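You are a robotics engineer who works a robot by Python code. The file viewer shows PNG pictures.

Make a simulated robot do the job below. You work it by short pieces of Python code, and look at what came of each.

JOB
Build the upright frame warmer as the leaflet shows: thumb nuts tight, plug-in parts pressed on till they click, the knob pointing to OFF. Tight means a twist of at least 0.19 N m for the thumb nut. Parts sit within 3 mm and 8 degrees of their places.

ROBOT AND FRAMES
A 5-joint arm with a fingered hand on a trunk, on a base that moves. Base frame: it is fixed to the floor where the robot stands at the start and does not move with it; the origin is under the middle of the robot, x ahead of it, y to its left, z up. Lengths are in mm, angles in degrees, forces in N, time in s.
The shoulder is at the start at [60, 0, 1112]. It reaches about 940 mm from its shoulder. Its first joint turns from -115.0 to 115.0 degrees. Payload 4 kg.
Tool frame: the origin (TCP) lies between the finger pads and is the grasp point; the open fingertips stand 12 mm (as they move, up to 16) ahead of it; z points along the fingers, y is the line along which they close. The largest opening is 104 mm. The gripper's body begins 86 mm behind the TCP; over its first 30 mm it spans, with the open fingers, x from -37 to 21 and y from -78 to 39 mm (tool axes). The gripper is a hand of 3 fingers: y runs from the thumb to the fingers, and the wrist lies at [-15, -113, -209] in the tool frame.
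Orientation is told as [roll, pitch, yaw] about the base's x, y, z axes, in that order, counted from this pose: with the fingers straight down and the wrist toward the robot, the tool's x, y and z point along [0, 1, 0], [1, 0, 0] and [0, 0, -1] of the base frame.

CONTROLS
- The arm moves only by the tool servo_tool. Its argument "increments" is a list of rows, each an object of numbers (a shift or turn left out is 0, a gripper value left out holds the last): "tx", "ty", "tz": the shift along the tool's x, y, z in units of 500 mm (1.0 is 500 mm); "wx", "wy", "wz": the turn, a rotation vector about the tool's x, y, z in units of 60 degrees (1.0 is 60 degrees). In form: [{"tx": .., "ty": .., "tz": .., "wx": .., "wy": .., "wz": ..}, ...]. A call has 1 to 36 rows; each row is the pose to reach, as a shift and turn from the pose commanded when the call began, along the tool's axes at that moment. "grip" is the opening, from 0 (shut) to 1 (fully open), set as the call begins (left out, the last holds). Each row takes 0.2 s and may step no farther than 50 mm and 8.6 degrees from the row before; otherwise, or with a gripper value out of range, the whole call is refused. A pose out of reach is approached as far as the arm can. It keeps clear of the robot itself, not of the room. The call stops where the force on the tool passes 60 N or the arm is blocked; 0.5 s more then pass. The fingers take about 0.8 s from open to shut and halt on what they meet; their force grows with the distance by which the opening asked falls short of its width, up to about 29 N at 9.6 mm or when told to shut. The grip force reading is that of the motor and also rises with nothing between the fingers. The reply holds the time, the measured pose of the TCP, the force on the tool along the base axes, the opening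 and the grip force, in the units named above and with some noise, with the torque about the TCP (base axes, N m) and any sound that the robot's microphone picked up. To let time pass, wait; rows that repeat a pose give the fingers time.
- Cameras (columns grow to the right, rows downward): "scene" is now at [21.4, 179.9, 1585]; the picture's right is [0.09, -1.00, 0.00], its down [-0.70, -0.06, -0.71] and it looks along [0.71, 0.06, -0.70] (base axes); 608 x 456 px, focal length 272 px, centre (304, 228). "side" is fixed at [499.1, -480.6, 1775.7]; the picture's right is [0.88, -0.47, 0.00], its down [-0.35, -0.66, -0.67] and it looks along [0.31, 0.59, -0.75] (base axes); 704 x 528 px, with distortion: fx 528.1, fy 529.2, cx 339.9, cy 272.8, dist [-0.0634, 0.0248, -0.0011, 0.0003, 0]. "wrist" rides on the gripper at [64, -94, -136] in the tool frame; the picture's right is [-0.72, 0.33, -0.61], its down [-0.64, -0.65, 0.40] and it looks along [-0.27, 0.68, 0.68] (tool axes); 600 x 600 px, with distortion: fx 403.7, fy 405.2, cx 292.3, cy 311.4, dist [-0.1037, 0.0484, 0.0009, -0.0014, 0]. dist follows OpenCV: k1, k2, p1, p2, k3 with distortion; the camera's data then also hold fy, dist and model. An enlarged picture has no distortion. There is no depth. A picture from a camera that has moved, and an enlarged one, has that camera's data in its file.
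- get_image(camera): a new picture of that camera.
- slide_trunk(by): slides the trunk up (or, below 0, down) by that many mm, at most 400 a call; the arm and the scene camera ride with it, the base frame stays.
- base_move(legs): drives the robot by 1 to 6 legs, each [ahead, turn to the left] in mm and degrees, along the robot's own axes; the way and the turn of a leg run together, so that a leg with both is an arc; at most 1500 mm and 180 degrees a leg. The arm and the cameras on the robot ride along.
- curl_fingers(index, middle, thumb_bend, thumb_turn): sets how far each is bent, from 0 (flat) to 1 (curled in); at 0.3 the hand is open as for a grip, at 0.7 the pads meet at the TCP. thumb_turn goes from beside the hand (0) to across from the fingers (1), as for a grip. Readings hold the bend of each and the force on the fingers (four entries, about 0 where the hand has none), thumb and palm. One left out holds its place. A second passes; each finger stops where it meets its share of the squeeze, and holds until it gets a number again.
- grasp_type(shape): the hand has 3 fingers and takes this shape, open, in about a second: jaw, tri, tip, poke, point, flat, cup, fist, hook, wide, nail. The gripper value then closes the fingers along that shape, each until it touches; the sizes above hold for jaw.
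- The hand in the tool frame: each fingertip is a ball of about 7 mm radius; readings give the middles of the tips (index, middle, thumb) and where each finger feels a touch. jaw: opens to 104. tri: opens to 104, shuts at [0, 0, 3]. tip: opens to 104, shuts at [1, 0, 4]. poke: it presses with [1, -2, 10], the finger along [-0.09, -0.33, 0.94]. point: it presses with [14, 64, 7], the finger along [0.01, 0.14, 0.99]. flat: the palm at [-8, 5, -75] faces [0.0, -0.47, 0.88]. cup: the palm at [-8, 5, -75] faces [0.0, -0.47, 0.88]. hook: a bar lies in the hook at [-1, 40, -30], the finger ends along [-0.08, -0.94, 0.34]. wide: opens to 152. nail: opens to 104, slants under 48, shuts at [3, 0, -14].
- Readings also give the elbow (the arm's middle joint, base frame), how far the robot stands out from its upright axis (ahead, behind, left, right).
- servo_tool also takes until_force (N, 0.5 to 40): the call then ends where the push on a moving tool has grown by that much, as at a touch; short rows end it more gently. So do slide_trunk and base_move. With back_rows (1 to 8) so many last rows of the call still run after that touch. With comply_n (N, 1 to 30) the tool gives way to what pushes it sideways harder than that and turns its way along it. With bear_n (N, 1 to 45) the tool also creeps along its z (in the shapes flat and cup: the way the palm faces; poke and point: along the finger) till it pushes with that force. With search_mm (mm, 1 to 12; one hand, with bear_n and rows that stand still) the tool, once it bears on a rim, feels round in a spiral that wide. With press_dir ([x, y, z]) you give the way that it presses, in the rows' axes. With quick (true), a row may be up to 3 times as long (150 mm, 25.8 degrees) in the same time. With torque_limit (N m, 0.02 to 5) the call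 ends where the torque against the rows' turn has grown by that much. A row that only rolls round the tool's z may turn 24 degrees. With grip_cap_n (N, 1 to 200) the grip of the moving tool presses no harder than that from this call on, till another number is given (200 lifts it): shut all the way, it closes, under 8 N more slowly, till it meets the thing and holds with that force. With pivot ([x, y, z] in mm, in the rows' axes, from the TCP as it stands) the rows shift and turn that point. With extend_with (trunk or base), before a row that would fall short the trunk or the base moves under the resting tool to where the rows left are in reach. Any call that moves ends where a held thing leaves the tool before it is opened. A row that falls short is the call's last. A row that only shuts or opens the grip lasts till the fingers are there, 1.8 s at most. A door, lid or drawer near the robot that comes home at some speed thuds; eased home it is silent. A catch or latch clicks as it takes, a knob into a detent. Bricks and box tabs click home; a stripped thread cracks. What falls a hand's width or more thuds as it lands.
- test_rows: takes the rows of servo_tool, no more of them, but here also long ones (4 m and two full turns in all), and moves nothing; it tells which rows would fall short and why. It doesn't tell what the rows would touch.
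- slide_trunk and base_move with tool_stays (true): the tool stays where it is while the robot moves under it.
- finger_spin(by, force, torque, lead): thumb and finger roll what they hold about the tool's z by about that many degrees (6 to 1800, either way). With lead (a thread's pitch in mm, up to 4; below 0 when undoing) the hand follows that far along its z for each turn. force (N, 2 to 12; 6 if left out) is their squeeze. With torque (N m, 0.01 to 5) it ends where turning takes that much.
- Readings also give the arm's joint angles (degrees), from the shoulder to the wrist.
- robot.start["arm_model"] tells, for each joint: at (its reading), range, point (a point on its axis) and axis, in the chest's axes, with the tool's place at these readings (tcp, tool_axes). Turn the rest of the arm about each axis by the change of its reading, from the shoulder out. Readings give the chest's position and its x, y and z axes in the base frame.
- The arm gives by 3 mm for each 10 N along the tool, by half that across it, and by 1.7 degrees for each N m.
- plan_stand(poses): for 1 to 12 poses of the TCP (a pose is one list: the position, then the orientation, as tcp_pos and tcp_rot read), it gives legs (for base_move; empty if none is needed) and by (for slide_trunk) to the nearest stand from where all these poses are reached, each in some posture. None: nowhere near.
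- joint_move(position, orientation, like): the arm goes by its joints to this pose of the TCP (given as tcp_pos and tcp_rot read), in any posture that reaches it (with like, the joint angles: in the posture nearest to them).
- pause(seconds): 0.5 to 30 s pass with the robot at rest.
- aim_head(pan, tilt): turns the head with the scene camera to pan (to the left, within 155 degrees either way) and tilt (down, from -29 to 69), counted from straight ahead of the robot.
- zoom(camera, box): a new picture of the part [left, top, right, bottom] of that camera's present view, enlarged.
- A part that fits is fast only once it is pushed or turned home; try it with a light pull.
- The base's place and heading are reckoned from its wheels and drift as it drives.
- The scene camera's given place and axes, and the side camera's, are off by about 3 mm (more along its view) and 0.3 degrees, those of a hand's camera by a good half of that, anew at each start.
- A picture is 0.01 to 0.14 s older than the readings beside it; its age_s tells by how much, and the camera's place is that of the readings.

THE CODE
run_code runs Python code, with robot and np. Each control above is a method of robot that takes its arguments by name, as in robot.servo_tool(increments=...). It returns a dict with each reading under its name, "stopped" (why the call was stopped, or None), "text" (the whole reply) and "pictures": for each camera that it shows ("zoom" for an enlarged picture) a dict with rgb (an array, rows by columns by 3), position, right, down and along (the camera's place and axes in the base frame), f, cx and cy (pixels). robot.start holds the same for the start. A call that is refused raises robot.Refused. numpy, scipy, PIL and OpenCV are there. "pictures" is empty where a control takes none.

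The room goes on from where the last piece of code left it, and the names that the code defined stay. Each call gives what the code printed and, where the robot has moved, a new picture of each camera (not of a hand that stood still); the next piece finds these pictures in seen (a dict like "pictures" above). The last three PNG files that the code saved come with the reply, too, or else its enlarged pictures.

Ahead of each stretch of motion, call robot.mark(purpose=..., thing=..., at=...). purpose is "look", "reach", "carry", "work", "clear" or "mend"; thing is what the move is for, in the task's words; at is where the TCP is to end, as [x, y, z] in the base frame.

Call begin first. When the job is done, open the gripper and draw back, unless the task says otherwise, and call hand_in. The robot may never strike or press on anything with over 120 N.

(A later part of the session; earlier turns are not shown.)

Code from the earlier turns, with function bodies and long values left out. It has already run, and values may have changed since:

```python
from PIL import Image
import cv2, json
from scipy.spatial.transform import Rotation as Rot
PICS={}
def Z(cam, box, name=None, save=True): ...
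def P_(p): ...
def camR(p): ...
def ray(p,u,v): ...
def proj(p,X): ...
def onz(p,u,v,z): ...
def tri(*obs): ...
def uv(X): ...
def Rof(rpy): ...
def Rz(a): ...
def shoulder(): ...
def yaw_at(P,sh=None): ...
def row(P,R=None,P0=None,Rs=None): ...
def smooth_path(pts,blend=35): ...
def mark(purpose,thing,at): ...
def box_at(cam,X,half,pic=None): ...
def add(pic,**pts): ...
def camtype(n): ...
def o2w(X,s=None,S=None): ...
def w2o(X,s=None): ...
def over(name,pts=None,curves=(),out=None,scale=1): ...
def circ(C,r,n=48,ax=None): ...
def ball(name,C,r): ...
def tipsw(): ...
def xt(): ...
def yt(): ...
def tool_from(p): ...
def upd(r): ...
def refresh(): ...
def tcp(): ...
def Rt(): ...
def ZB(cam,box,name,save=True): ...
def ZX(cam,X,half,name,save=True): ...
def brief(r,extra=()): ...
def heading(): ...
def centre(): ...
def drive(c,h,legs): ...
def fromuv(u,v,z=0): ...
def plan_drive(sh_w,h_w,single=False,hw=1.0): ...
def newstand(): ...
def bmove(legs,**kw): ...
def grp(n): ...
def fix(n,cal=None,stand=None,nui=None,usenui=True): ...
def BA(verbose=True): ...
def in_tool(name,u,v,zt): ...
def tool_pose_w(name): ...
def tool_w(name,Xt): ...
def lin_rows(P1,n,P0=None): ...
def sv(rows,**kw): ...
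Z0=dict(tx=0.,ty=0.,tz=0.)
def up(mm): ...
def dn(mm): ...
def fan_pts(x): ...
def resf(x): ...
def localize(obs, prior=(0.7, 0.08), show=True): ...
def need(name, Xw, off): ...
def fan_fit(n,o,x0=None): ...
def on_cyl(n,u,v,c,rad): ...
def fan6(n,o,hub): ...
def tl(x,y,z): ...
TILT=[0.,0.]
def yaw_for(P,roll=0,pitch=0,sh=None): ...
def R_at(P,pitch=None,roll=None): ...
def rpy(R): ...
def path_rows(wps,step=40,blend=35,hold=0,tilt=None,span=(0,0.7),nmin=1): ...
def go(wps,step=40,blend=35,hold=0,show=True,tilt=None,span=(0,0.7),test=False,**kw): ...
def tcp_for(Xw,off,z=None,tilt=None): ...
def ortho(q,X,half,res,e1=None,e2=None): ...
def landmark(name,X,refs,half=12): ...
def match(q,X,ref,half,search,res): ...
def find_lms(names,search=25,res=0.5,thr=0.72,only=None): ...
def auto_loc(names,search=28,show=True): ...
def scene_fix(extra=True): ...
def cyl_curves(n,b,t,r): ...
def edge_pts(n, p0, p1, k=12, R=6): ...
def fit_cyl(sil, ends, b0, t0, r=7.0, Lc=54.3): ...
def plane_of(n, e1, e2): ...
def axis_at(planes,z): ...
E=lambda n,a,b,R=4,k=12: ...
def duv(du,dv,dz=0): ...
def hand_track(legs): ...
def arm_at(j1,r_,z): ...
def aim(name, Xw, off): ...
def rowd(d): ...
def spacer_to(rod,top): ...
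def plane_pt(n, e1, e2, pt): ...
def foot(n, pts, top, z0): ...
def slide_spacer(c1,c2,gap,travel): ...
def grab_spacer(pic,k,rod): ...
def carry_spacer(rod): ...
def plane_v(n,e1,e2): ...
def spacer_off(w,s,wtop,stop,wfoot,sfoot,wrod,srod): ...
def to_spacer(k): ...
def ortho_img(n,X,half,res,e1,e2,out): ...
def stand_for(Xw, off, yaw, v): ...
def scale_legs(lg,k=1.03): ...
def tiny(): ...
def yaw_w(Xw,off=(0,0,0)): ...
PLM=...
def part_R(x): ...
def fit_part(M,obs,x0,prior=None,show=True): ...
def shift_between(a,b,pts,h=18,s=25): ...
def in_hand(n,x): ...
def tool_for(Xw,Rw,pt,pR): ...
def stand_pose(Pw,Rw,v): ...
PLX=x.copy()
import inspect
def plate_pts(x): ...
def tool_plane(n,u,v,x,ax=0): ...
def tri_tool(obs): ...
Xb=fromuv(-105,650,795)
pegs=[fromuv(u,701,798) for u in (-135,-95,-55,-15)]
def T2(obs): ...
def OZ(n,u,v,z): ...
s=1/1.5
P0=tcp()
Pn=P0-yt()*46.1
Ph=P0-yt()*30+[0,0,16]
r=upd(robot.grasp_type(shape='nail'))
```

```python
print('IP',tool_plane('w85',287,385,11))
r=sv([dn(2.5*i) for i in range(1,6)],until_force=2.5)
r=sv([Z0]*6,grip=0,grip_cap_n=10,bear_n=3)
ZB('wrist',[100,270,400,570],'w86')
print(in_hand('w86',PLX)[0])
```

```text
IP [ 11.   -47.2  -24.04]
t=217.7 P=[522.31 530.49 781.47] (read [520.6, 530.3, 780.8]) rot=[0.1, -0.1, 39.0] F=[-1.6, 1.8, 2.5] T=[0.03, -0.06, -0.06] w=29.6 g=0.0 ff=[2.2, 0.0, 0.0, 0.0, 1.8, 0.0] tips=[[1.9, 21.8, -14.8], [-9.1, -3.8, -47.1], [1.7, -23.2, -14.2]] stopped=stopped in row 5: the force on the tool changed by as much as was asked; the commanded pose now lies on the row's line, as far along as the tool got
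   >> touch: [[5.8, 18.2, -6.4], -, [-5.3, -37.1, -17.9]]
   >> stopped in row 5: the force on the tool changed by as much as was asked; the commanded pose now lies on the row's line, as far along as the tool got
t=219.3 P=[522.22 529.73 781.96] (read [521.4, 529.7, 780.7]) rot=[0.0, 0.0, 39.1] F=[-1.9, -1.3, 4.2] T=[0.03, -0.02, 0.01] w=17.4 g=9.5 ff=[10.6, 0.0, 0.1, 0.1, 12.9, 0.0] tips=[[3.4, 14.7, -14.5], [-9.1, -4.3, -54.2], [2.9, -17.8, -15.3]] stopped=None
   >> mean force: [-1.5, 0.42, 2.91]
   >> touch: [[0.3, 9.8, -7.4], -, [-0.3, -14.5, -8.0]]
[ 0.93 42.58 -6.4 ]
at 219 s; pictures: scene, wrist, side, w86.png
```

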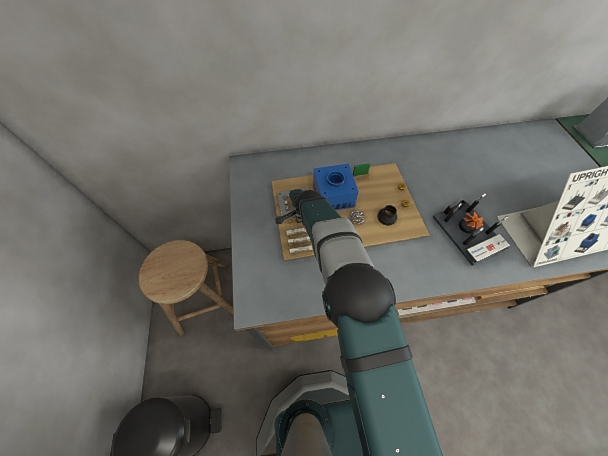

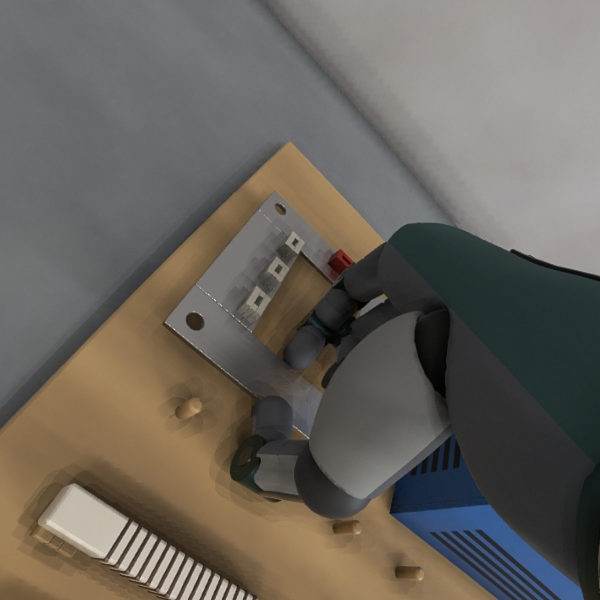

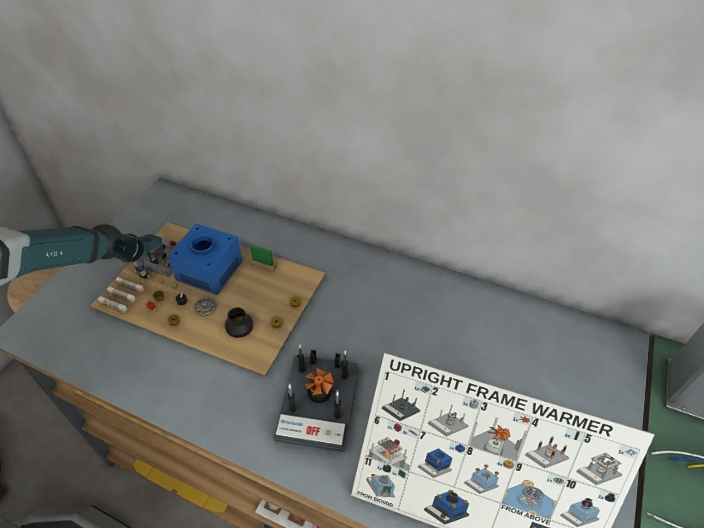

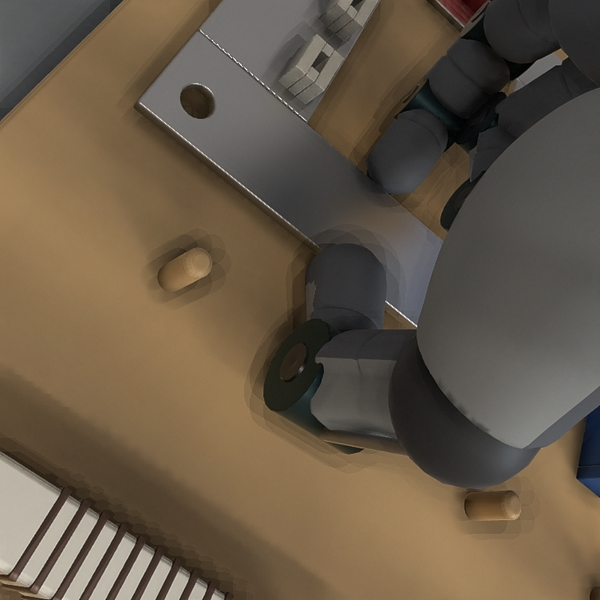

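```python
P0=tcp(); y0=yt().copy(); y0[2]=0
Pe=P0-y0*28+[0,0,10.3]
mark('carry','plate',Pe)
go([P0+[0,0,15],P0-y0*28+[0,0,15],Pe],step=4.5,blend=4,tilt=[0,6.5],span=(0,0.3),hold=1)
ZB('wrist',[100,240,400,540],'w87'); ZX('side',o2w(tcp())+y0*20,58.7,'s87')
```

```text
t=222.2 P=[499.61 512.74 793.65] (read [500.6, 514.6, 793.3]) rot=[0.2, 6.3, 39.0] F=[1.6, 0.6, 4.2] T=[0.02, -0.01, -0.05] w=16.1 g=10.0 ff=[11.7, 0.1, 0.0, 0.1, 9.9, 0.0] tips=[[4.0, 15.4, -13.4], [-9.3, -2.9, -58.8], [4.0, -18.2, -13.7]] stopped=None
   >> touch: [[-0.8, 10.5, -7.5], -, [0.5, -13.1, -6.6]]
   err [-0.89  0.68  1.39]
at 222 s; pictures: scene, wrist, side, w87.png, s87.png
```

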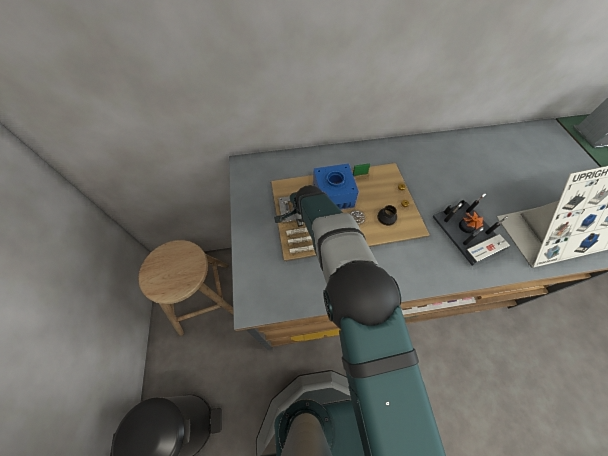

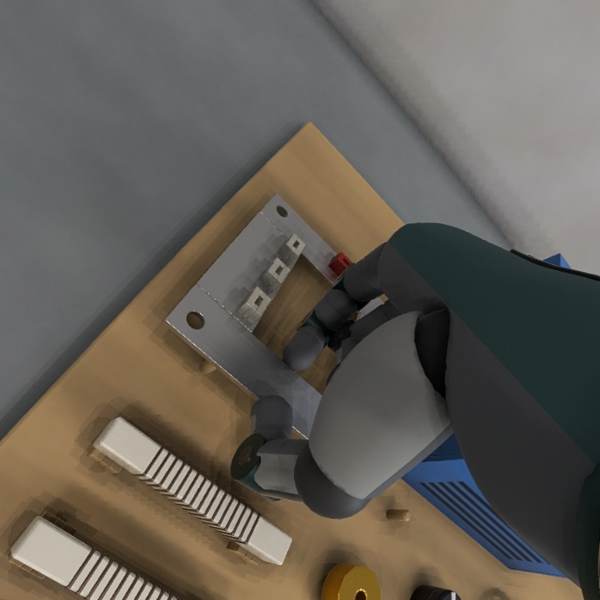

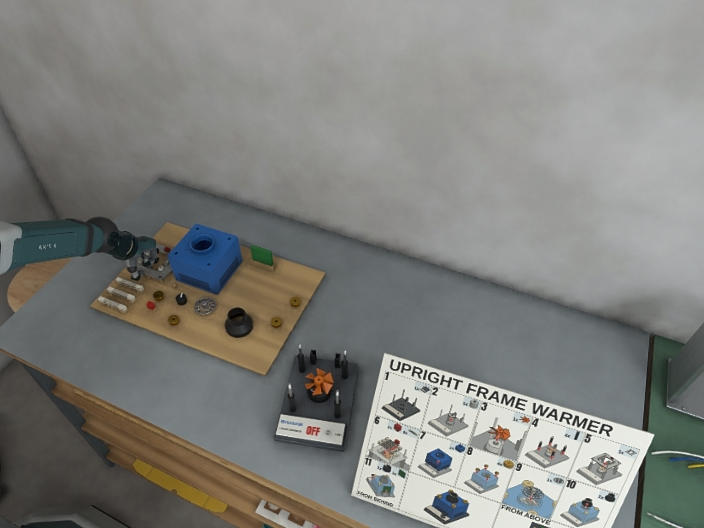

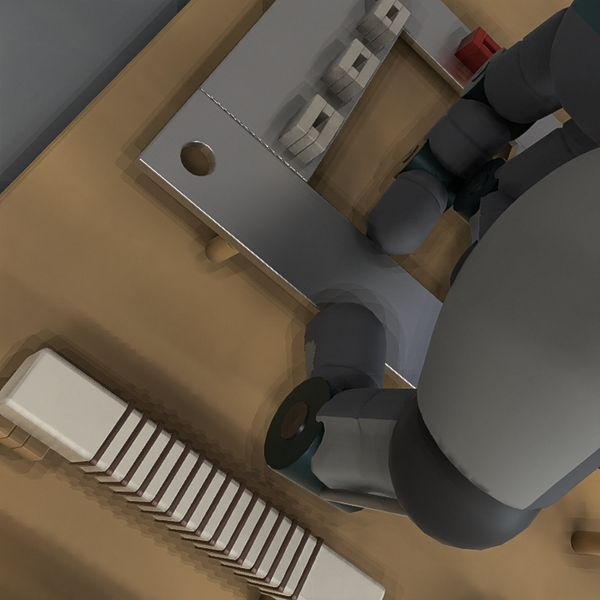

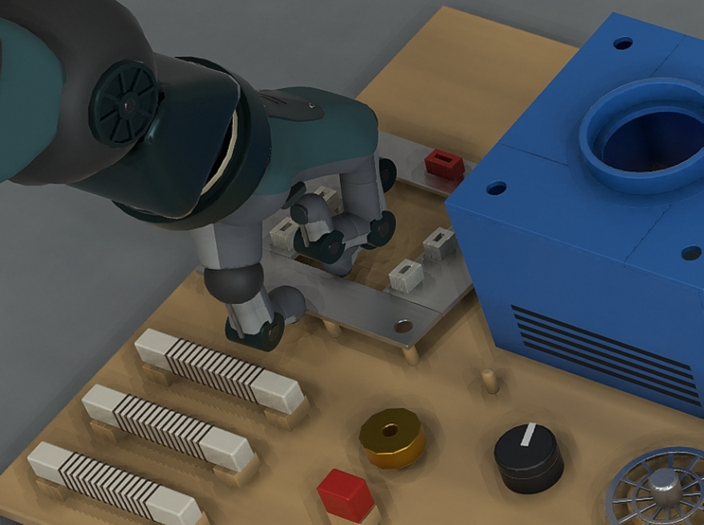

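```python
x0=PLX.copy(); x0[:3]+=-y0*28+[0,0,5]; x0[3]=-6
obs=[('w87','cFL',139,158),('w87','hFL',198,158),('w87','wFL',307,181),('w87','wBL',404,33),('w87','L3',319,121),('w87','L2',358,62),('w87','L1',393,12),('w87','F',483,46),('s87','hFR',403,326),('s87','cFR',413,344),('s87','R3',406,271),('s87','R2',439,239),('s87','F',444,160)]
PL2=fit_part(PLM,obs,x0)
R=part_R(PL2)
for u in (-135,-95,-55): print('peg in plate',((fromuv(u,700.2,796.3)-PL2[:3])@R).round(1))
print(in_hand('w87',PL2))
```

```text
part uv [-104.55  750.02  796.03] tilt(back up, right down) [-7.7  1. ] bearing 38.62 px [-2.  -0.7  0.1 -0.2  0.5  1.6 -4.3 -5.5  2.   0.1  0.3 -0.2 -3.5  0.1  4.8  4.8  2.2  0.1 -3.4  1.6  0.9 -1.7  1.7 -1.  -0.1 -0.1]
peg in plate [-30.3 -49.4  -6.9]
peg in plate [  9.7 -49.4  -6.2]
peg in plate [ 49.7 -49.4  -5.5]
(array([ 0.2 , 40.68, -6.86]), array([[-1.  , -0.02, -0.02],
       [-0.02,  1.  ,  0.02],
       [ 0.02,  0.02, -1.  ]]))
at 222 s; pictures: none, as the robot has not moved
```

```python
P0=tcp()
Pc=w2o(PL2[:3]); Pg=Pc-y0*6.5+xt()*2.0; Pg[2]=800.3
mark('reach','plate',Pg)
r=sv([Z0],grip=0.235)
go([P0+[0,0,17]+y0*1,np.r_[Pg[:2],832]],step=12,blend=10,tilt=[0,-1.5],span=(0.2,1))
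r=upd(robot.grasp_type(shape='wide')); brief(r,['bend'])
go([Pg+[0,0,13]],step=5,hold=3,grip=0.79)
ZB('wrist',[50,230,410,590],'w88'); ZX('side',o2w(tcp()),58.7,'s88')
```

```text
t=224.1 P=[498.69 514.77 792.32] (read [500.6, 514.8, 793.0]) rot=[0.1, 6.5, 38.9] F=[0.3, -1.0, 0.3] T=[0.0, 0.0, 0.0] w=24.4 g=0.1 ff=[0.1, 0.1, 0.0, 0.0, 0.1, 0.0] tips=[[2.1, 19.9, -13.0], [-8.5, -4.2, -51.2], [1.6, -21.0, -15.0]] stopped=None
   >> mean force: [0.02, -0.21, 0.56]
t=225.8 P=[527.26 534.49 829.32] (read [527.3, 533.1, 829.3]) rot=[0.1, -1.5, 38.9] F=[0.0, 0.4, 0.8] T=[-0.01, 0.03, 0.02] w=25.0 g=0.0 ff=[0.0, 0.1, 0.0, 0.0, 0.1, 0.0] tips=[[2.5, 18.8, -13.4], [-9.0, -3.6, -47.6], [2.9, -21.6, -14.7]] stopped=None
   err [ 2.05 -1.76 -2.68]
t=226.7 P=[527.23 534.48 829.2 ] (read [527.3, 533.0, 829.2]) rot=[0.1, -1.5, 38.9] F=[-0.4, 0.4, 0.4] T=[0.03, 0.0, -0.03] w=149.4 g=0.0 ff=[0.0, 0.1, 0.0, 0.0, 0.1, 0.0] tips=[[6.1, 81.3, -13.7], [-11.1, 77.0, -10.1], [-0.3, -82.1, -13.6]] stopped=None bend=[0.16, 0.2, 0.01, 1.0]
t=228.8 P=[524.77 536.07 813.96] (read [524.5, 535.6, 813.6]) rot=[0.2, -1.6, 39.1] F=[-0.3, 0.1, 0.4] T=[0.03, -0.01, 0.0] w=121.7 g=0.0 ff=[0.0, 0.0, 0.0, 0.1, 0.0, 0.1] tips=[[5.8, 67.3, -1.5], [-10.6, 67.4, -0.9], [-0.1, -67.4, -2.7]] stopped=None
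   >> mean force: [-0.16, -0.01, -0.23]
   err [-0.43 -0.19  0.66]
at 229 s; pictures: scene, wrist, side, w88.png, s88.png
```

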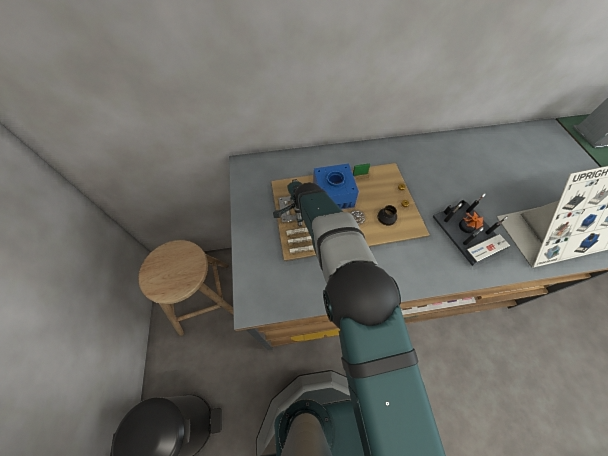

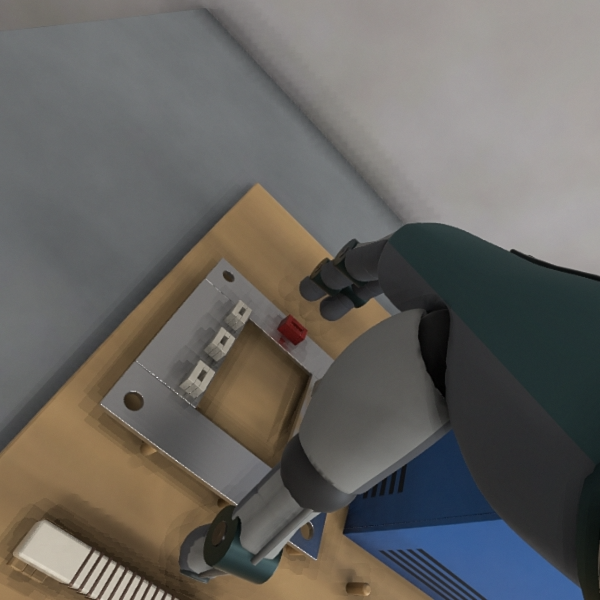

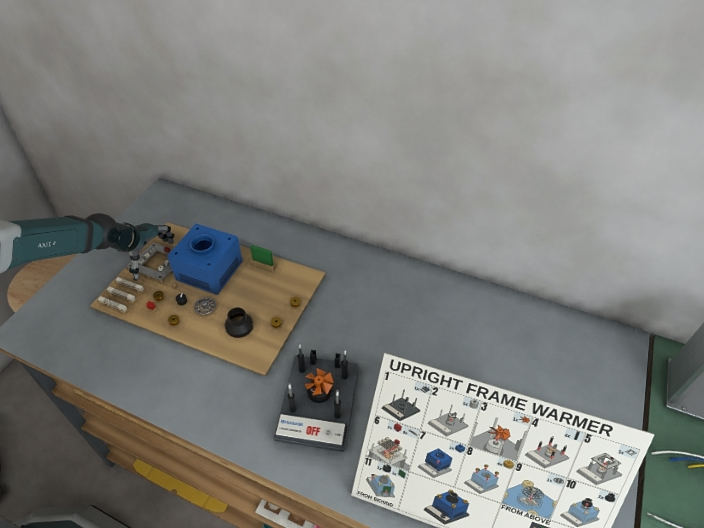

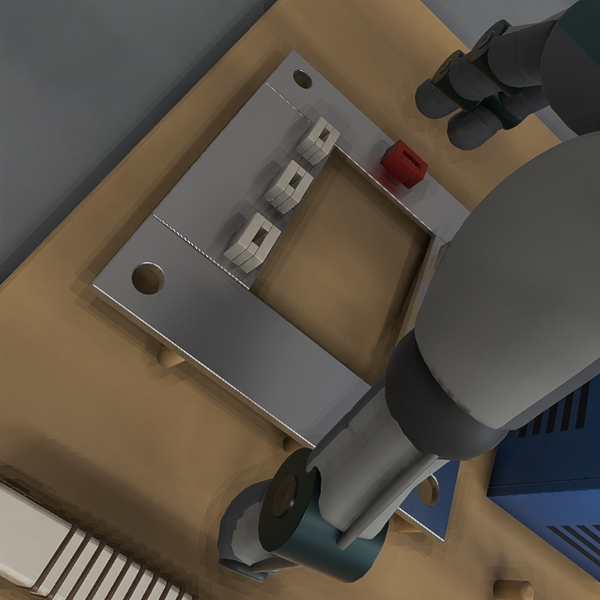

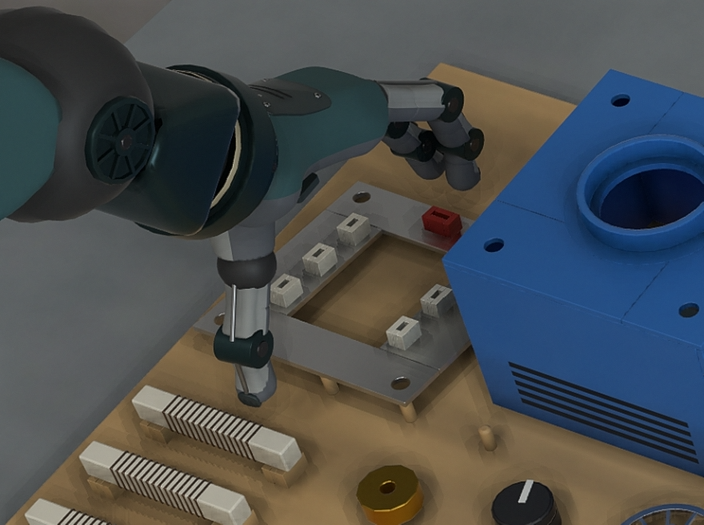

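```python
obsw=[('w88','cFL',93,286),('w88','hFL',148,278),('w88','wFL',250,289),('w88','wBL',336,146),('w88','wBR',433,235),('w88','cBL',293,50),('w88','hBL',302,78.5),('w88','cFR',444,542),('w88','L3',260,235),('w88','L2',295,181),('w88','L1',324,135),('w88','F',411,158)]
obss=[('s88','hFR',400,383),('s88','cFR',410,401),('s88','hBL',361,197),('s88','cBL',358,181),('s88','wFL',291,315),('s88','wBL',383,229),('s88','R3',403,326),('s88','R2',436,294),('s88','F',441,216),('s88','L1',352,224),('s88','L2',319,254),('s88','L3',285,285)]
xw=fit_part(PLM,obsw,PL2); xs=fit_part(PLM,obss,PL2); xb=fit_part(PLM,obsw+obss,PL2)
for x in (xw,xs,xb): print(in_hand('w88',x)[0])
print('thumb IP',tool_plane('w88',284,493,9),tool_plane('s88',263,351,-8.5),'nail',tool_plane('s88',249,399,0),tool_plane('w88',243,570,0))
print('idx',tri_tool([('w88',435,99),('s88',428,165)]),'mid',tri_tool([('w88',468,130),('s88',463,175)]))
```

```text
part uv [-104.42  752.89  794.59] tilt(back up, right down) [-6.76  0.16] bearing 38.09 px [-1.1 -2.1  1.2  0.3 -0.4  0.8 -0.7 -1.   2.1 -0.4 -0.2 -1.4  0.2  0.5  0.1 -0.6  0.2  1.8  0.2  0.1 -0.1  0.3 -1.   2. ]
part uv [-115.67  759.38  782.29] tilt(back up, right down) [-5.98 -0.17] bearing 38.6 px [ 2.5 -0.7 -3.2  0.8  0.5  0.6 -0.3 -0.2 -1.9  0.3 -0.9  0.2  0.4 -0.1  0.5 -0.1 -1.3 -0.4  1.1 -0.5  0.8 -0.1  0.7  0.1]
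part uv [-104.97  751.42  795.76] tilt(back up, right down) [-7.46  1.1 ] bearing 38.3 px [-3.2 -0.7 -0.1  1.7 -1.   2.6 -2.3 -0.8  0.2  1.1 -2.  -2.4 -1.6 -0.1  0.4  4.1  0.1  2.7 -0.2  0.4 -0.9  0.4 -2.4  2.8  3.3 -1.4 -2.5  0.3  2.  -2.2  1.4
 -3.2 -2.7 -3.9  0.8 -1.9  2.3 -1.3  3.2 -0.6  2.  -1.2  2.8 -3.6  1.6 -3.9  0.6 -4.5]
[-2.35  9.29 19.62]
[ 8.74 15.72 32.12]
[-1.77  7.87 18.42]
thumb IP [  9.   -66.12 -23.16] [ -8.5  -66.91 -22.1 ] nail [  0.   -76.66   1.38] [  0.   -75.56  -1.66]
idx (array([ 6. , 63. , -1.2]), [np.float64(0.7), np.float64(0.7)]) mid (array([-10.8,  64.4,   0.1]), [np.float64(0.7), np.float64(0.7)])
at 229 s; pictures: none, as the robot has not moved
```

```python
d=y0*5.3+[0,0,-14.5]
r=sv([rowd(y0*3+[0,0,-1.5]),rowd(y0*5.3+[0,0,-5]),rowd(y0*5.3+[0,0,-10]),rowd(d),rowd(d)],until_force=4)
ZB('wrist',[50,230,410,590],'w89',False)
r=sv([Z0,Z0],grip=0.55,grip_cap_n=16)
ZB('wrist',[50,230,410,590],'w90'); ZX('side',o2w(tcp()),58.7,'s90')
```

```text
t=229.9 P=[528.47 540.13 799.3 ] (read [528.5, 539.9, 799.0]) rot=[0.2, -1.6, 39.1] F=[-0.3, 0.5, 0.2] T=[0.01, 0.0, 0.02] w=121.7 g=0.1 ff=[0.1, 0.0, 0.0, 0.0, 0.0, 0.0] tips=[[5.8, 67.3, -1.5], [-10.6, 67.4, -0.9], [-0.1, -67.4, -2.7]] stopped=None
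t=231.4 P=[528.92 540.78 804.75] (read [528.3, 541.6, 804.8]) rot=[0.2, -2.4, 39.2] F=[-3.3, -2.2, 10.4] T=[0.31, -0.56, 0.0] w=97.9 g=10.1 ff=[0.2, 11.8, 0.0, 0.0, 9.5, 0.0] tips=[[5.2, 43.4, 5.7], [-10.8, 59.4, 3.1], [0.7, -51.8, 4.1]] stopped=None
   >> mean force: [-0.89, -0.31, 3.21]
   >> touch: [-, [-10.7, 58.5, 6.9], [1.4, -45.4, 0.0]]
at 232 s; pictures: scene, wrist, side, w90.png, s90.png
```

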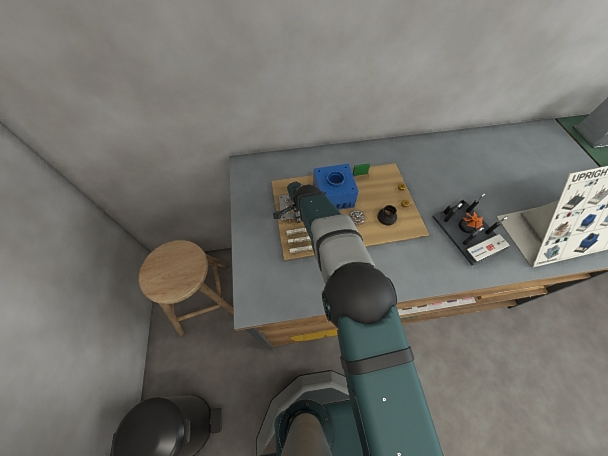

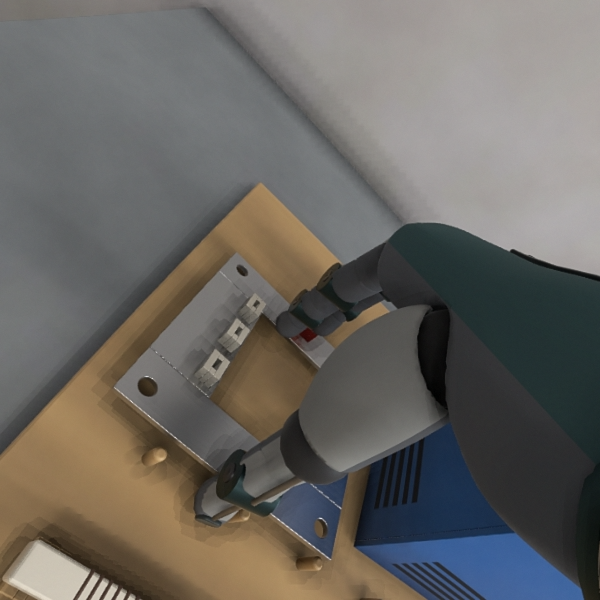

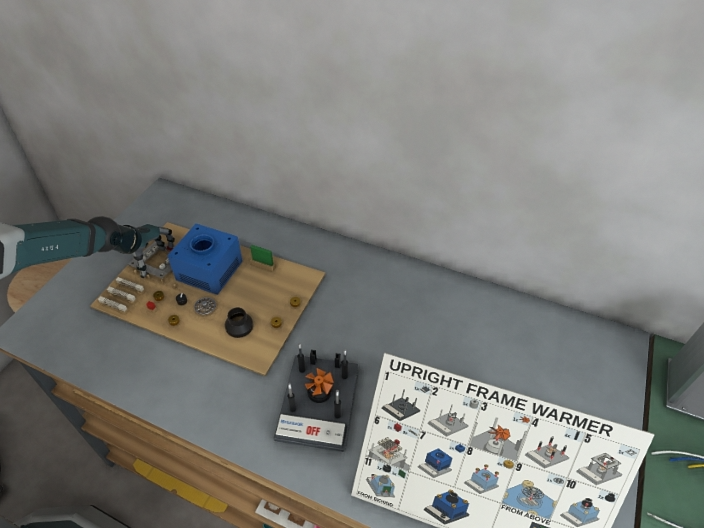

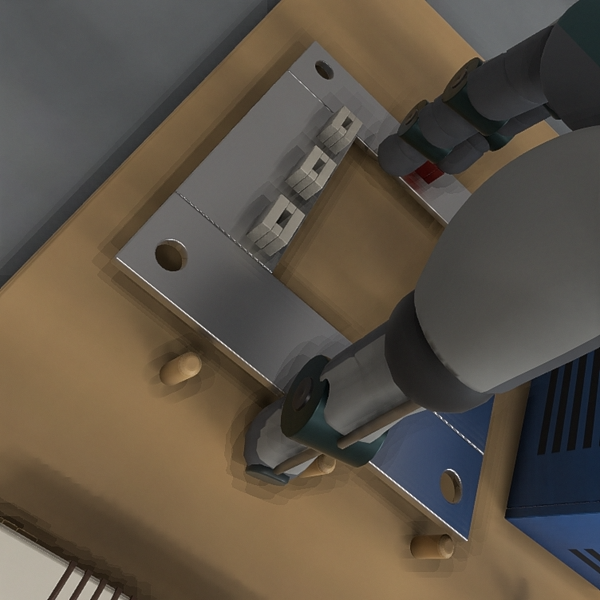

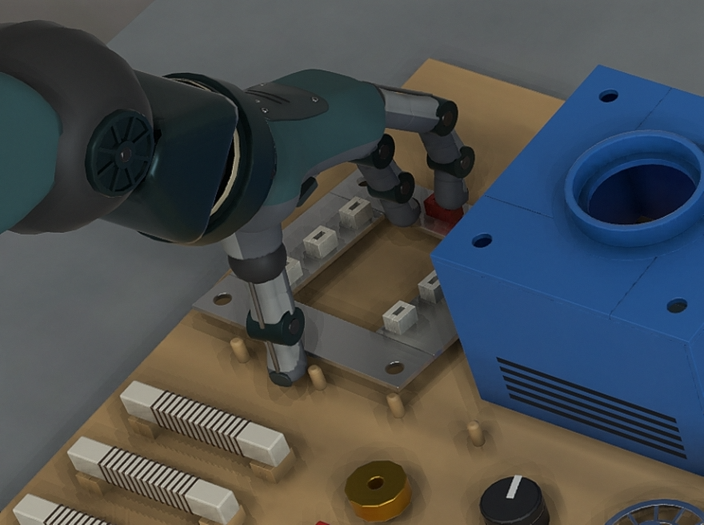

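```python
Image.fromarray(PICS['w89']['rgb']).save('o1.png')
ZB('wrist',[250,270,370,390],'w91')
obsw=[('w90','cFL',117,259),('w90','hFL',171,255),('w90','wFL',272,272),('w90','cBL',316,41),('w90','hBL',324,69.5),('w90','cFR',467,541),('w90','hFR',451,486),('w90','L3',284,218),('w90','L2',319,165),('w90','L1',347,122)]
xw=fit_part(PLM,obsw,PL2); print(in_hand('w90',xw))
p=PICS['s90']; Image.fromarray(p['rgb']).crop((350,120,510,260)).resize((800,700),Image.BICUBIC).save('o2.png')
```

```text
part uv [-104.2   760.92  794.05] tilt(back up, right down) [-6.52  0.05] bearing 36.17 px [-2.  -2.2  1.2 -0.1  0.1  1.  -0.5 -1.7  0.6 -0.2  0.6 -0.1 -0.2 -0.8  0.1  0.9 -0.2  1.4  0.   1.7]
(array([-3.8 , 11.13, 11.22]), array([[-1.  , -0.07, -0.01],
       [-0.07,  0.98,  0.16],
       [-0.  ,  0.16, -0.99]]))
at 232 s; pictures: o1.png, w91.png, o2.png
```

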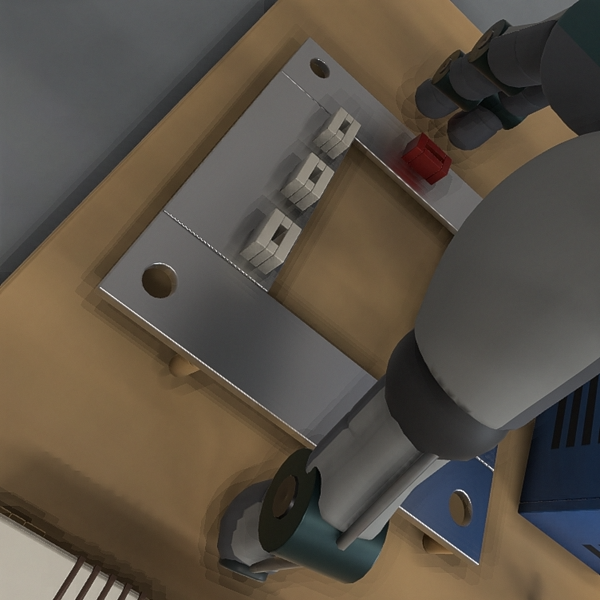

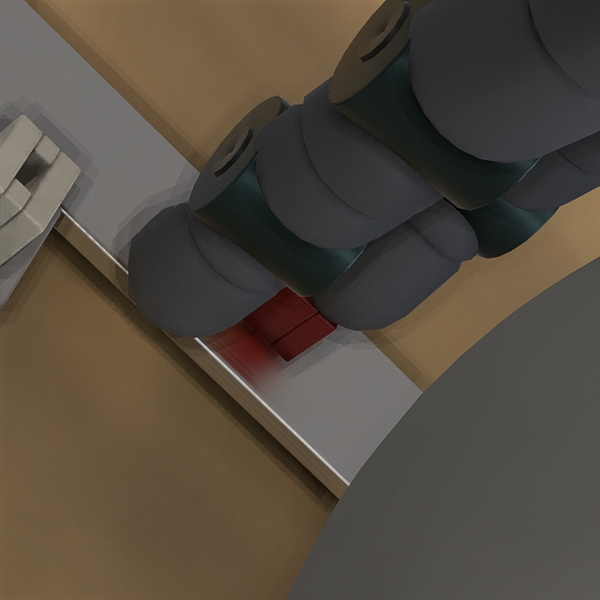

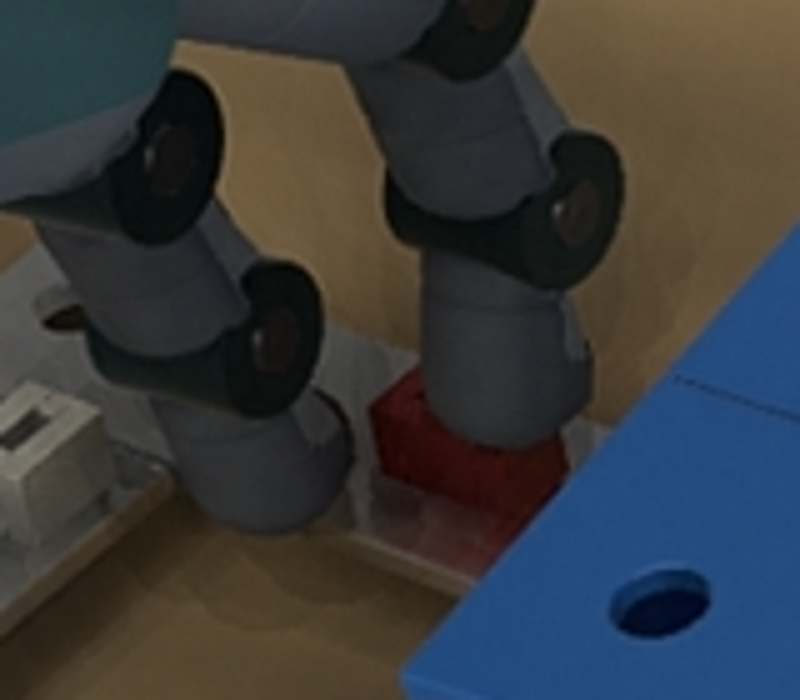

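```python
mark('mend','plate',tcp()-y0*12)
# sign check of a pitch that raises the thumb side
Ra=R_at(tcp(),[0,-1.5]) if 'tilt' in inspect.signature(R_at).parameters else None
Rb=R_at(tcp(),[0,0.0]); w=np.degrees(Rot.from_matrix(Ra.T@Rb).as_rotvec()); print(w)
piv=np.array([-10.7,58.5,7.0])
def prow(a,s):
    Rr=Rot.from_rotvec(np.radians(w*a)).as_matrix(); t=piv-Rr@piv+Rt().T@(-y0*s)
    return dict(tx=t[0]/500,ty=t[1]/500,tz=t[2]/500,wx=w[0]*a/60,wy=w[1]*a/60,wz=w[2]*a/60)
rows=[prow(0.5,0),prow(1,1)]+[prow(1,s) for s in (3.5,6,8.5,11,13,13)]
print(rows[-1])
r=sv([{k:float(v) for k,v in q.items()} for q in rows]); TILT[:]=[0,0]
ZB('wrist',[50,230,410,590],'w92'); ZX('side',o2w(tcp()),58.7,'s92')
```

```text
Traceback (most recent call last):
  File "code59", line 16, in R_at
    return Rof([roll,pitch,yaw_for(P,roll,pitch)])
                           ~~~~~~~^^^^^^^^^^^^^^
  File "code59", line 13, in yaw_for
    return brentq(f,y0-25,y0+25)
  File "code59", line 11, in f
    R=Rof([roll,pitch,y]); a=R@AX; w=np.array(P)+R@WR-sh; return (a[0]*w[1]-a[1]*w[0])
  File "code14", line 4, in Rof
    def Rof(rpy): return Rot.from_euler('xyz',rpy,degrees=True).as_matrix()@R0
                         ~~~~~~~~~~~~~~^^^^^^^^^^^^^^^^^^^^^^^^
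ValueError: setting an array element with a sequence. The requested array has an inhomogeneous shape after 1 dimensions. The detected shape was (3,) + inhomogeneous part.
at 232 s; pictures: none, as the robot has not moved
```

```python
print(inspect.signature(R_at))
Ra=R_at(tcp(),0,-1.5); Rb=R_at(tcp(),0,0.0); w=np.degrees(Rot.from_matrix(Ra.T@Rb).as_rotvec()); print(w)
assert 1.2<np.linalg.norm(w)<2
piv=np.array([-10.7,58.5,7.0])
Rr=Rot.from_rotvec(np.radians(w)).as_matrix(); th=piv+Rr@(np.array([0,-50,0])-piv); print('thumb goes to',th); assert th[2]<-1.5
def prow(a,s):
    Rr=Rot.from_rotvec(np.radians(w*a)).as_matrix(); t=piv-Rr@piv+Rt().T@(-y0*s)
    return dict(tx=t[0]/500,ty=t[1]/500,tz=t[2]/500,wx=w[0]*a/60,wy=w[1]*a/60,wz=w[2]*a/60)
rows=[prow(0.5,0),prow(1,1)]+[prow(1,s) for s in (3.5,6,8.5,11,13,13)]
r=sv([{k:float(v) for k,v in q.items()} for q in rows]); TILT[:]=[0,0]
ZB('wrist',[50,230,410,590],'w92'); ZX('side',o2w(tcp()),58.7,'s92')
```

```text
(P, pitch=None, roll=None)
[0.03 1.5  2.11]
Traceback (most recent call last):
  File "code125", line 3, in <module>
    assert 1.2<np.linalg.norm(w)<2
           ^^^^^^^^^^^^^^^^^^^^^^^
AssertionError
at 232 s; pictures: none, as the robot has not moved
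```

```python
Ra=R_at(tcp(),pitch=-1.5,roll=0); Rb=R_at(tcp(),pitch=0.0,roll=0); w=np.degrees(Rot.from_matrix(Ra.T@Rb).as_rotvec()); print(w)
assert 1.2<np.linalg.norm(w)<2
piv=np.array([-10.7,58.5,7.0])
Rr=Rot.from_rotvec(np.radians(w)).as_matrix(); th=piv+Rr@(np.array([0,-50,0])-piv); print('thumb goes to',th); assert th[2]<-1.5
def prow(a,s):
    Rr=Rot.from_rotvec(np.radians(w*a)).as_matrix(); t=piv-Rr@piv+Rt().T@(-y0*s)
    return dict(tx=t[0]/500,ty=t[1]/500,tz=t[2]/500,wx=w[0]*a/60,wy=w[1]*a/60,wz=w[2]*a/60)
rows=[prow(0.5,0),prow(1,1)]+[prow(1,s) for s in (3.5,6,8.5,11,13,13)]
r=sv([{k:float(v) for k,v in q.items()} for q in rows]); TILT[:]=[0,0]
ZB('wrist',[50,230,410,590],'w92'); ZX('side',o2w(tcp()),58.7,'s92')
```

```text
[1.5 0.  0. ]
thumb goes to [  0.   -49.78  -2.84]
t=233.1 P=[528.3  539.93 807.18] (read [528.6, 540.8, 806.8]) rot=[-0.1, -1.8, 39.6] F=[3.9, 3.5, -0.7] T=[0.05, -0.07, 0.06] w=90.9 g=16.1 ff=[0.0, 6.2, 0.0, 0.0, 0.0, 0.1] tips=[[5.6, 38.1, 5.6], [-11.1, 54.8, 3.8], [1.3, -31.2, 5.3]] stopped=stopped in row 6: the held thing left the tool; the commanded pose is now the measured one
   >> touch: [-, [-7.9, 57.7, 10.8], -]
   >> stopped in row 6: the held thing left the tool; the commanded pose is now the measured one
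at 235 s; pictures: scene, wrist, side, w92.png, s92.png
```

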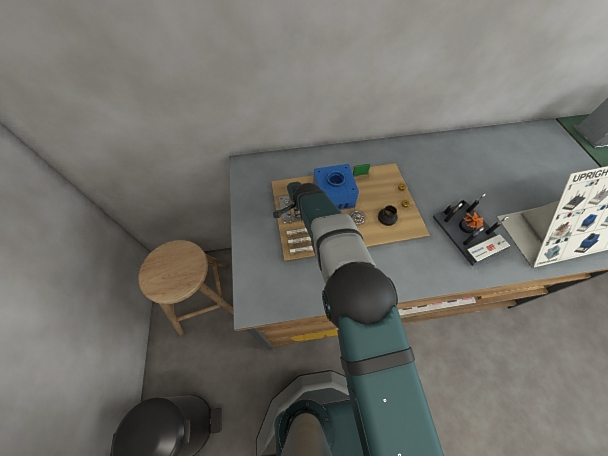

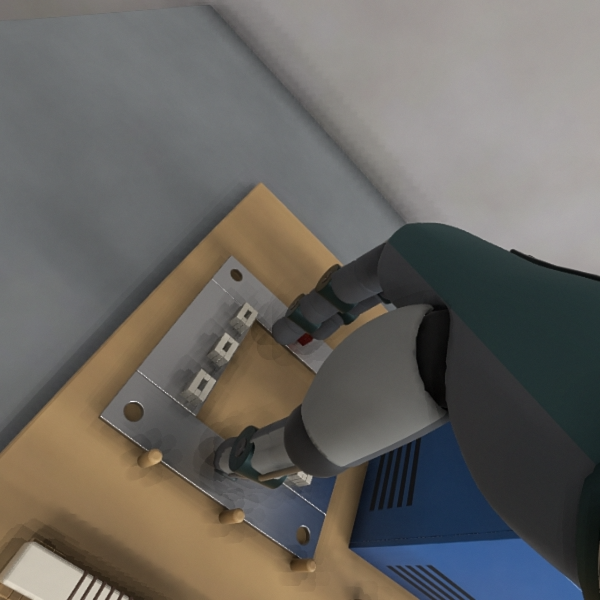

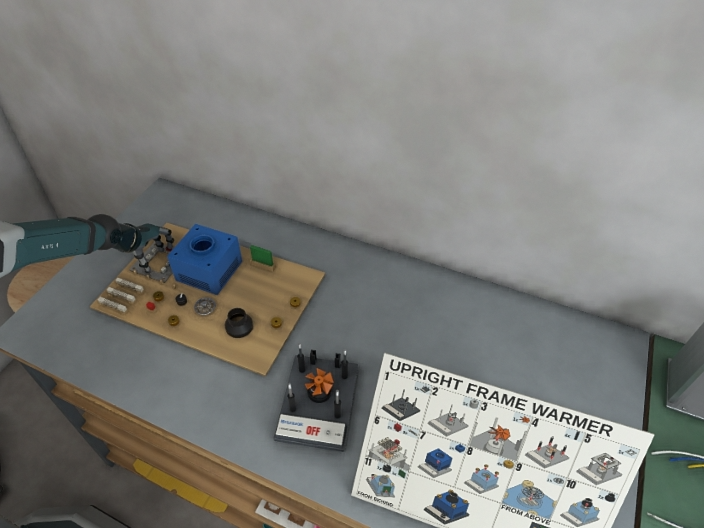

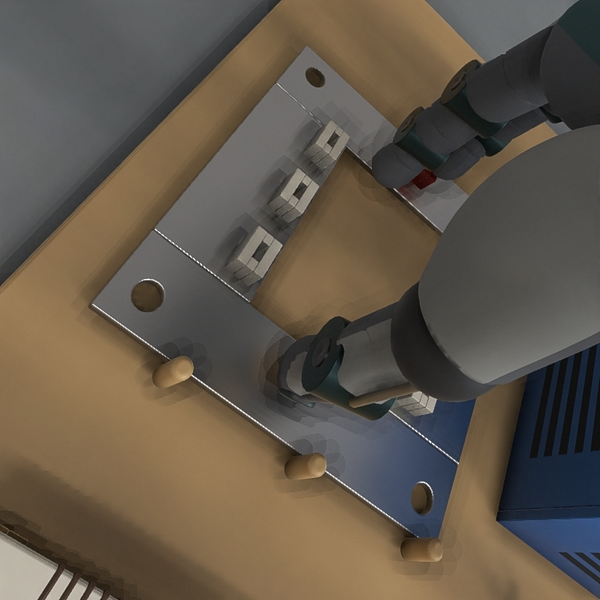

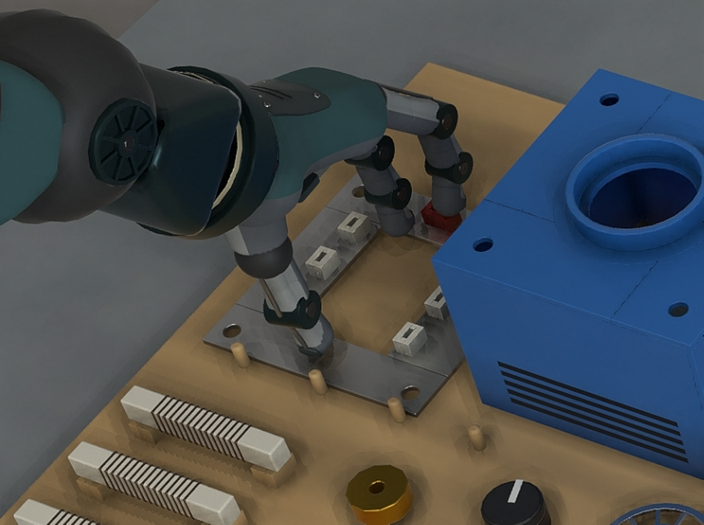

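```python
def toolcam(n):
    p=PICS[n]; R=np.array([p['right'],p['down'],p['along']],float)@p['Rt']; return R,p['f'],p['cx'],p['cy']
def warp_to(n,m):
    Ra,fa,cxa,cya=toolcam(n); Rb,fb,cxb,cyb=toolcam(m)
    Ka=np.array([[fa,0,cxa],[0,fa,cya],[0,0,1]]); Kb=np.array([[fb,0,cxb],[0,fb,cyb],[0,0,1]])
    H=Kb@Rb@Ra.T@np.linalg.inv(Ka); return cv2.warpPerspective(PICS[n]['rgb'],H,PICS[m]['rgb'].shape[1::-1])
print([(n,p['st']['time'],round(p['f'])) for n,p in PICS.items() if p.get('cam')=='wrist' and 'st' in p and p['st']['time']<40])
a=PICS['w7']['rgb']; b=warp_to('w10','w7'); c=warp_to('w15','w7')
Image.fromarray(np.hstack([a,b,c])).save('o1.png')
Image.fromarray(np.hstack([PICS['w70']['rgb'],warp_to('w71','w70'),warp_to('w69','w70')])).save('o2.png')
```

```text
[('w1', 8.3, 1058), ('w2', 8.3, 1121), ('w3', 8.3, 996), ('w4', 8.3, 1131), ('w5', 8.3, 1849), ('w6', 10.4, 1318), ('w7', 11.1, 1120), ('w8', 11.1, 825), ('w9', 11.1, 1486), ('w10', 27.8, 678), ('w11', 27.8, 1570), ('w12', 27.8, 1500), ('w13', 27.8, 1072), ('w14', 27.8, 1486), ('w15', 29.9, 1388), ('w16', 29.9, 1585), ('w17', 29.9, 1134), ('w18', 29.9, 1033), ('w19', 34.5, 1396), ('w20', 36.5, 1396)]
at 235 s; pictures: o1.png, o2.png
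```

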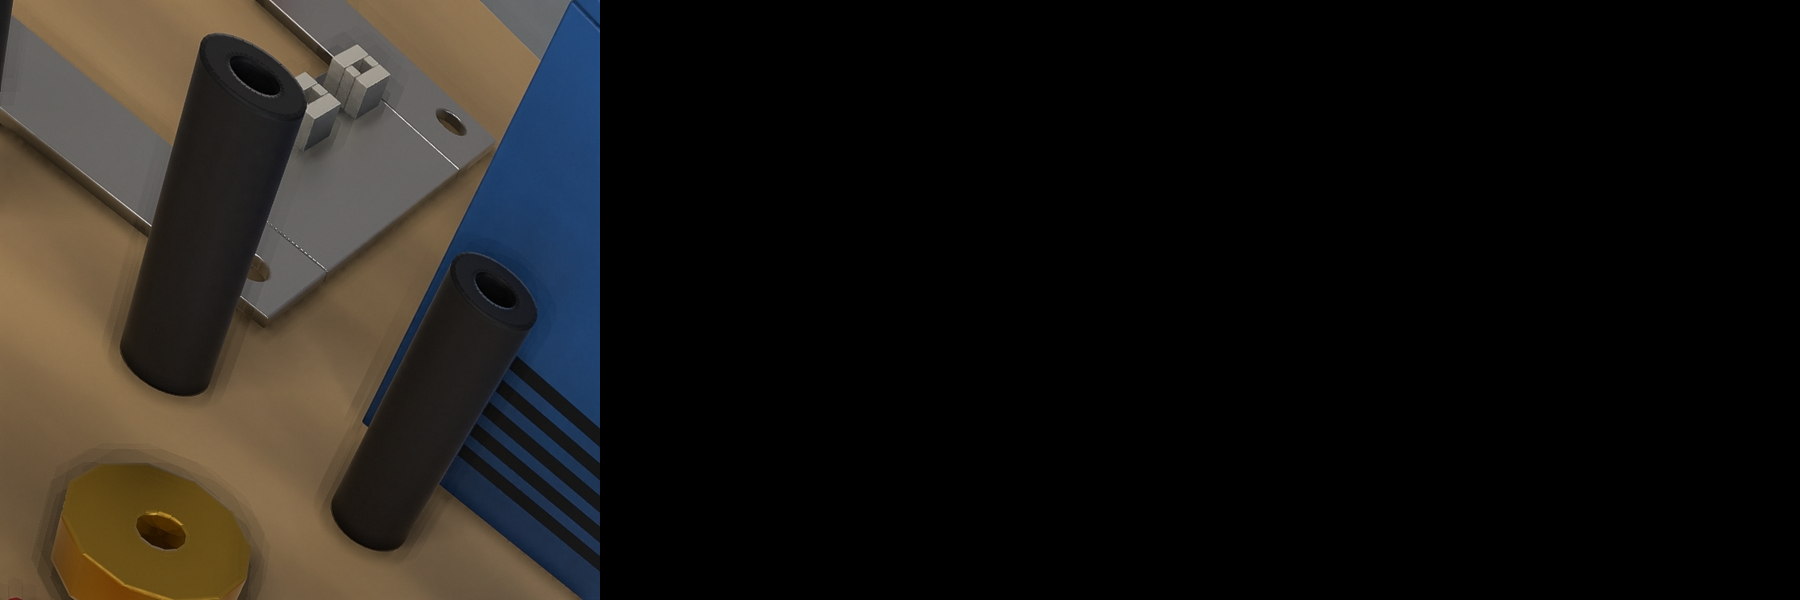

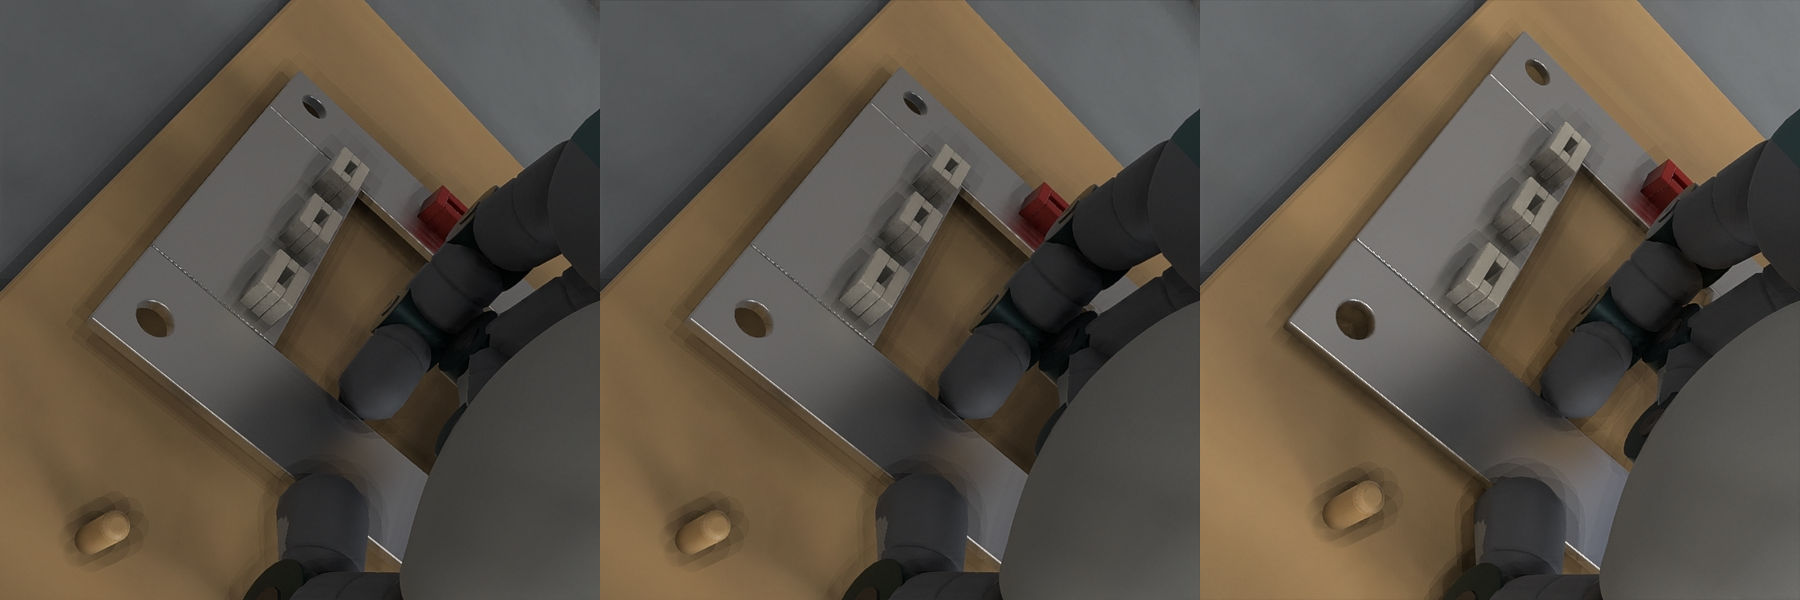

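```python
Image.fromarray(np.vstack([np.hstack([warp_to('w6','w15'),warp_to('w10','w15'),PICS['w15']['rgb']]),np.hstack([warp_to('w19','w15'),warp_to('w20','w15'),warp_to('w11','w15')])])).save('o1.png')
for n in ('w6','w7','w10','w15'): print(n,PICS[n]['st']['contact_force'],PICS[n]['st']['grip_force'],PICS[n]['st']['tcp_pos'])
```

```text
w6 [-1.2, -0.3, -0.2] 0.0 [538.3, 319.4, 811.8]
w7 [0.2, 0.7, 0.2] 29.1 [538.1, 319.3, 811.6]
w10 [0.1, -0.8, -1.3] 28.8 [695.3, 145.1, 945.5]
w15 [-0.1, 0.1, -1.2] 28.3 [708.3, 28.5, 842.7]
at 235 s; pictures: o1.png
```

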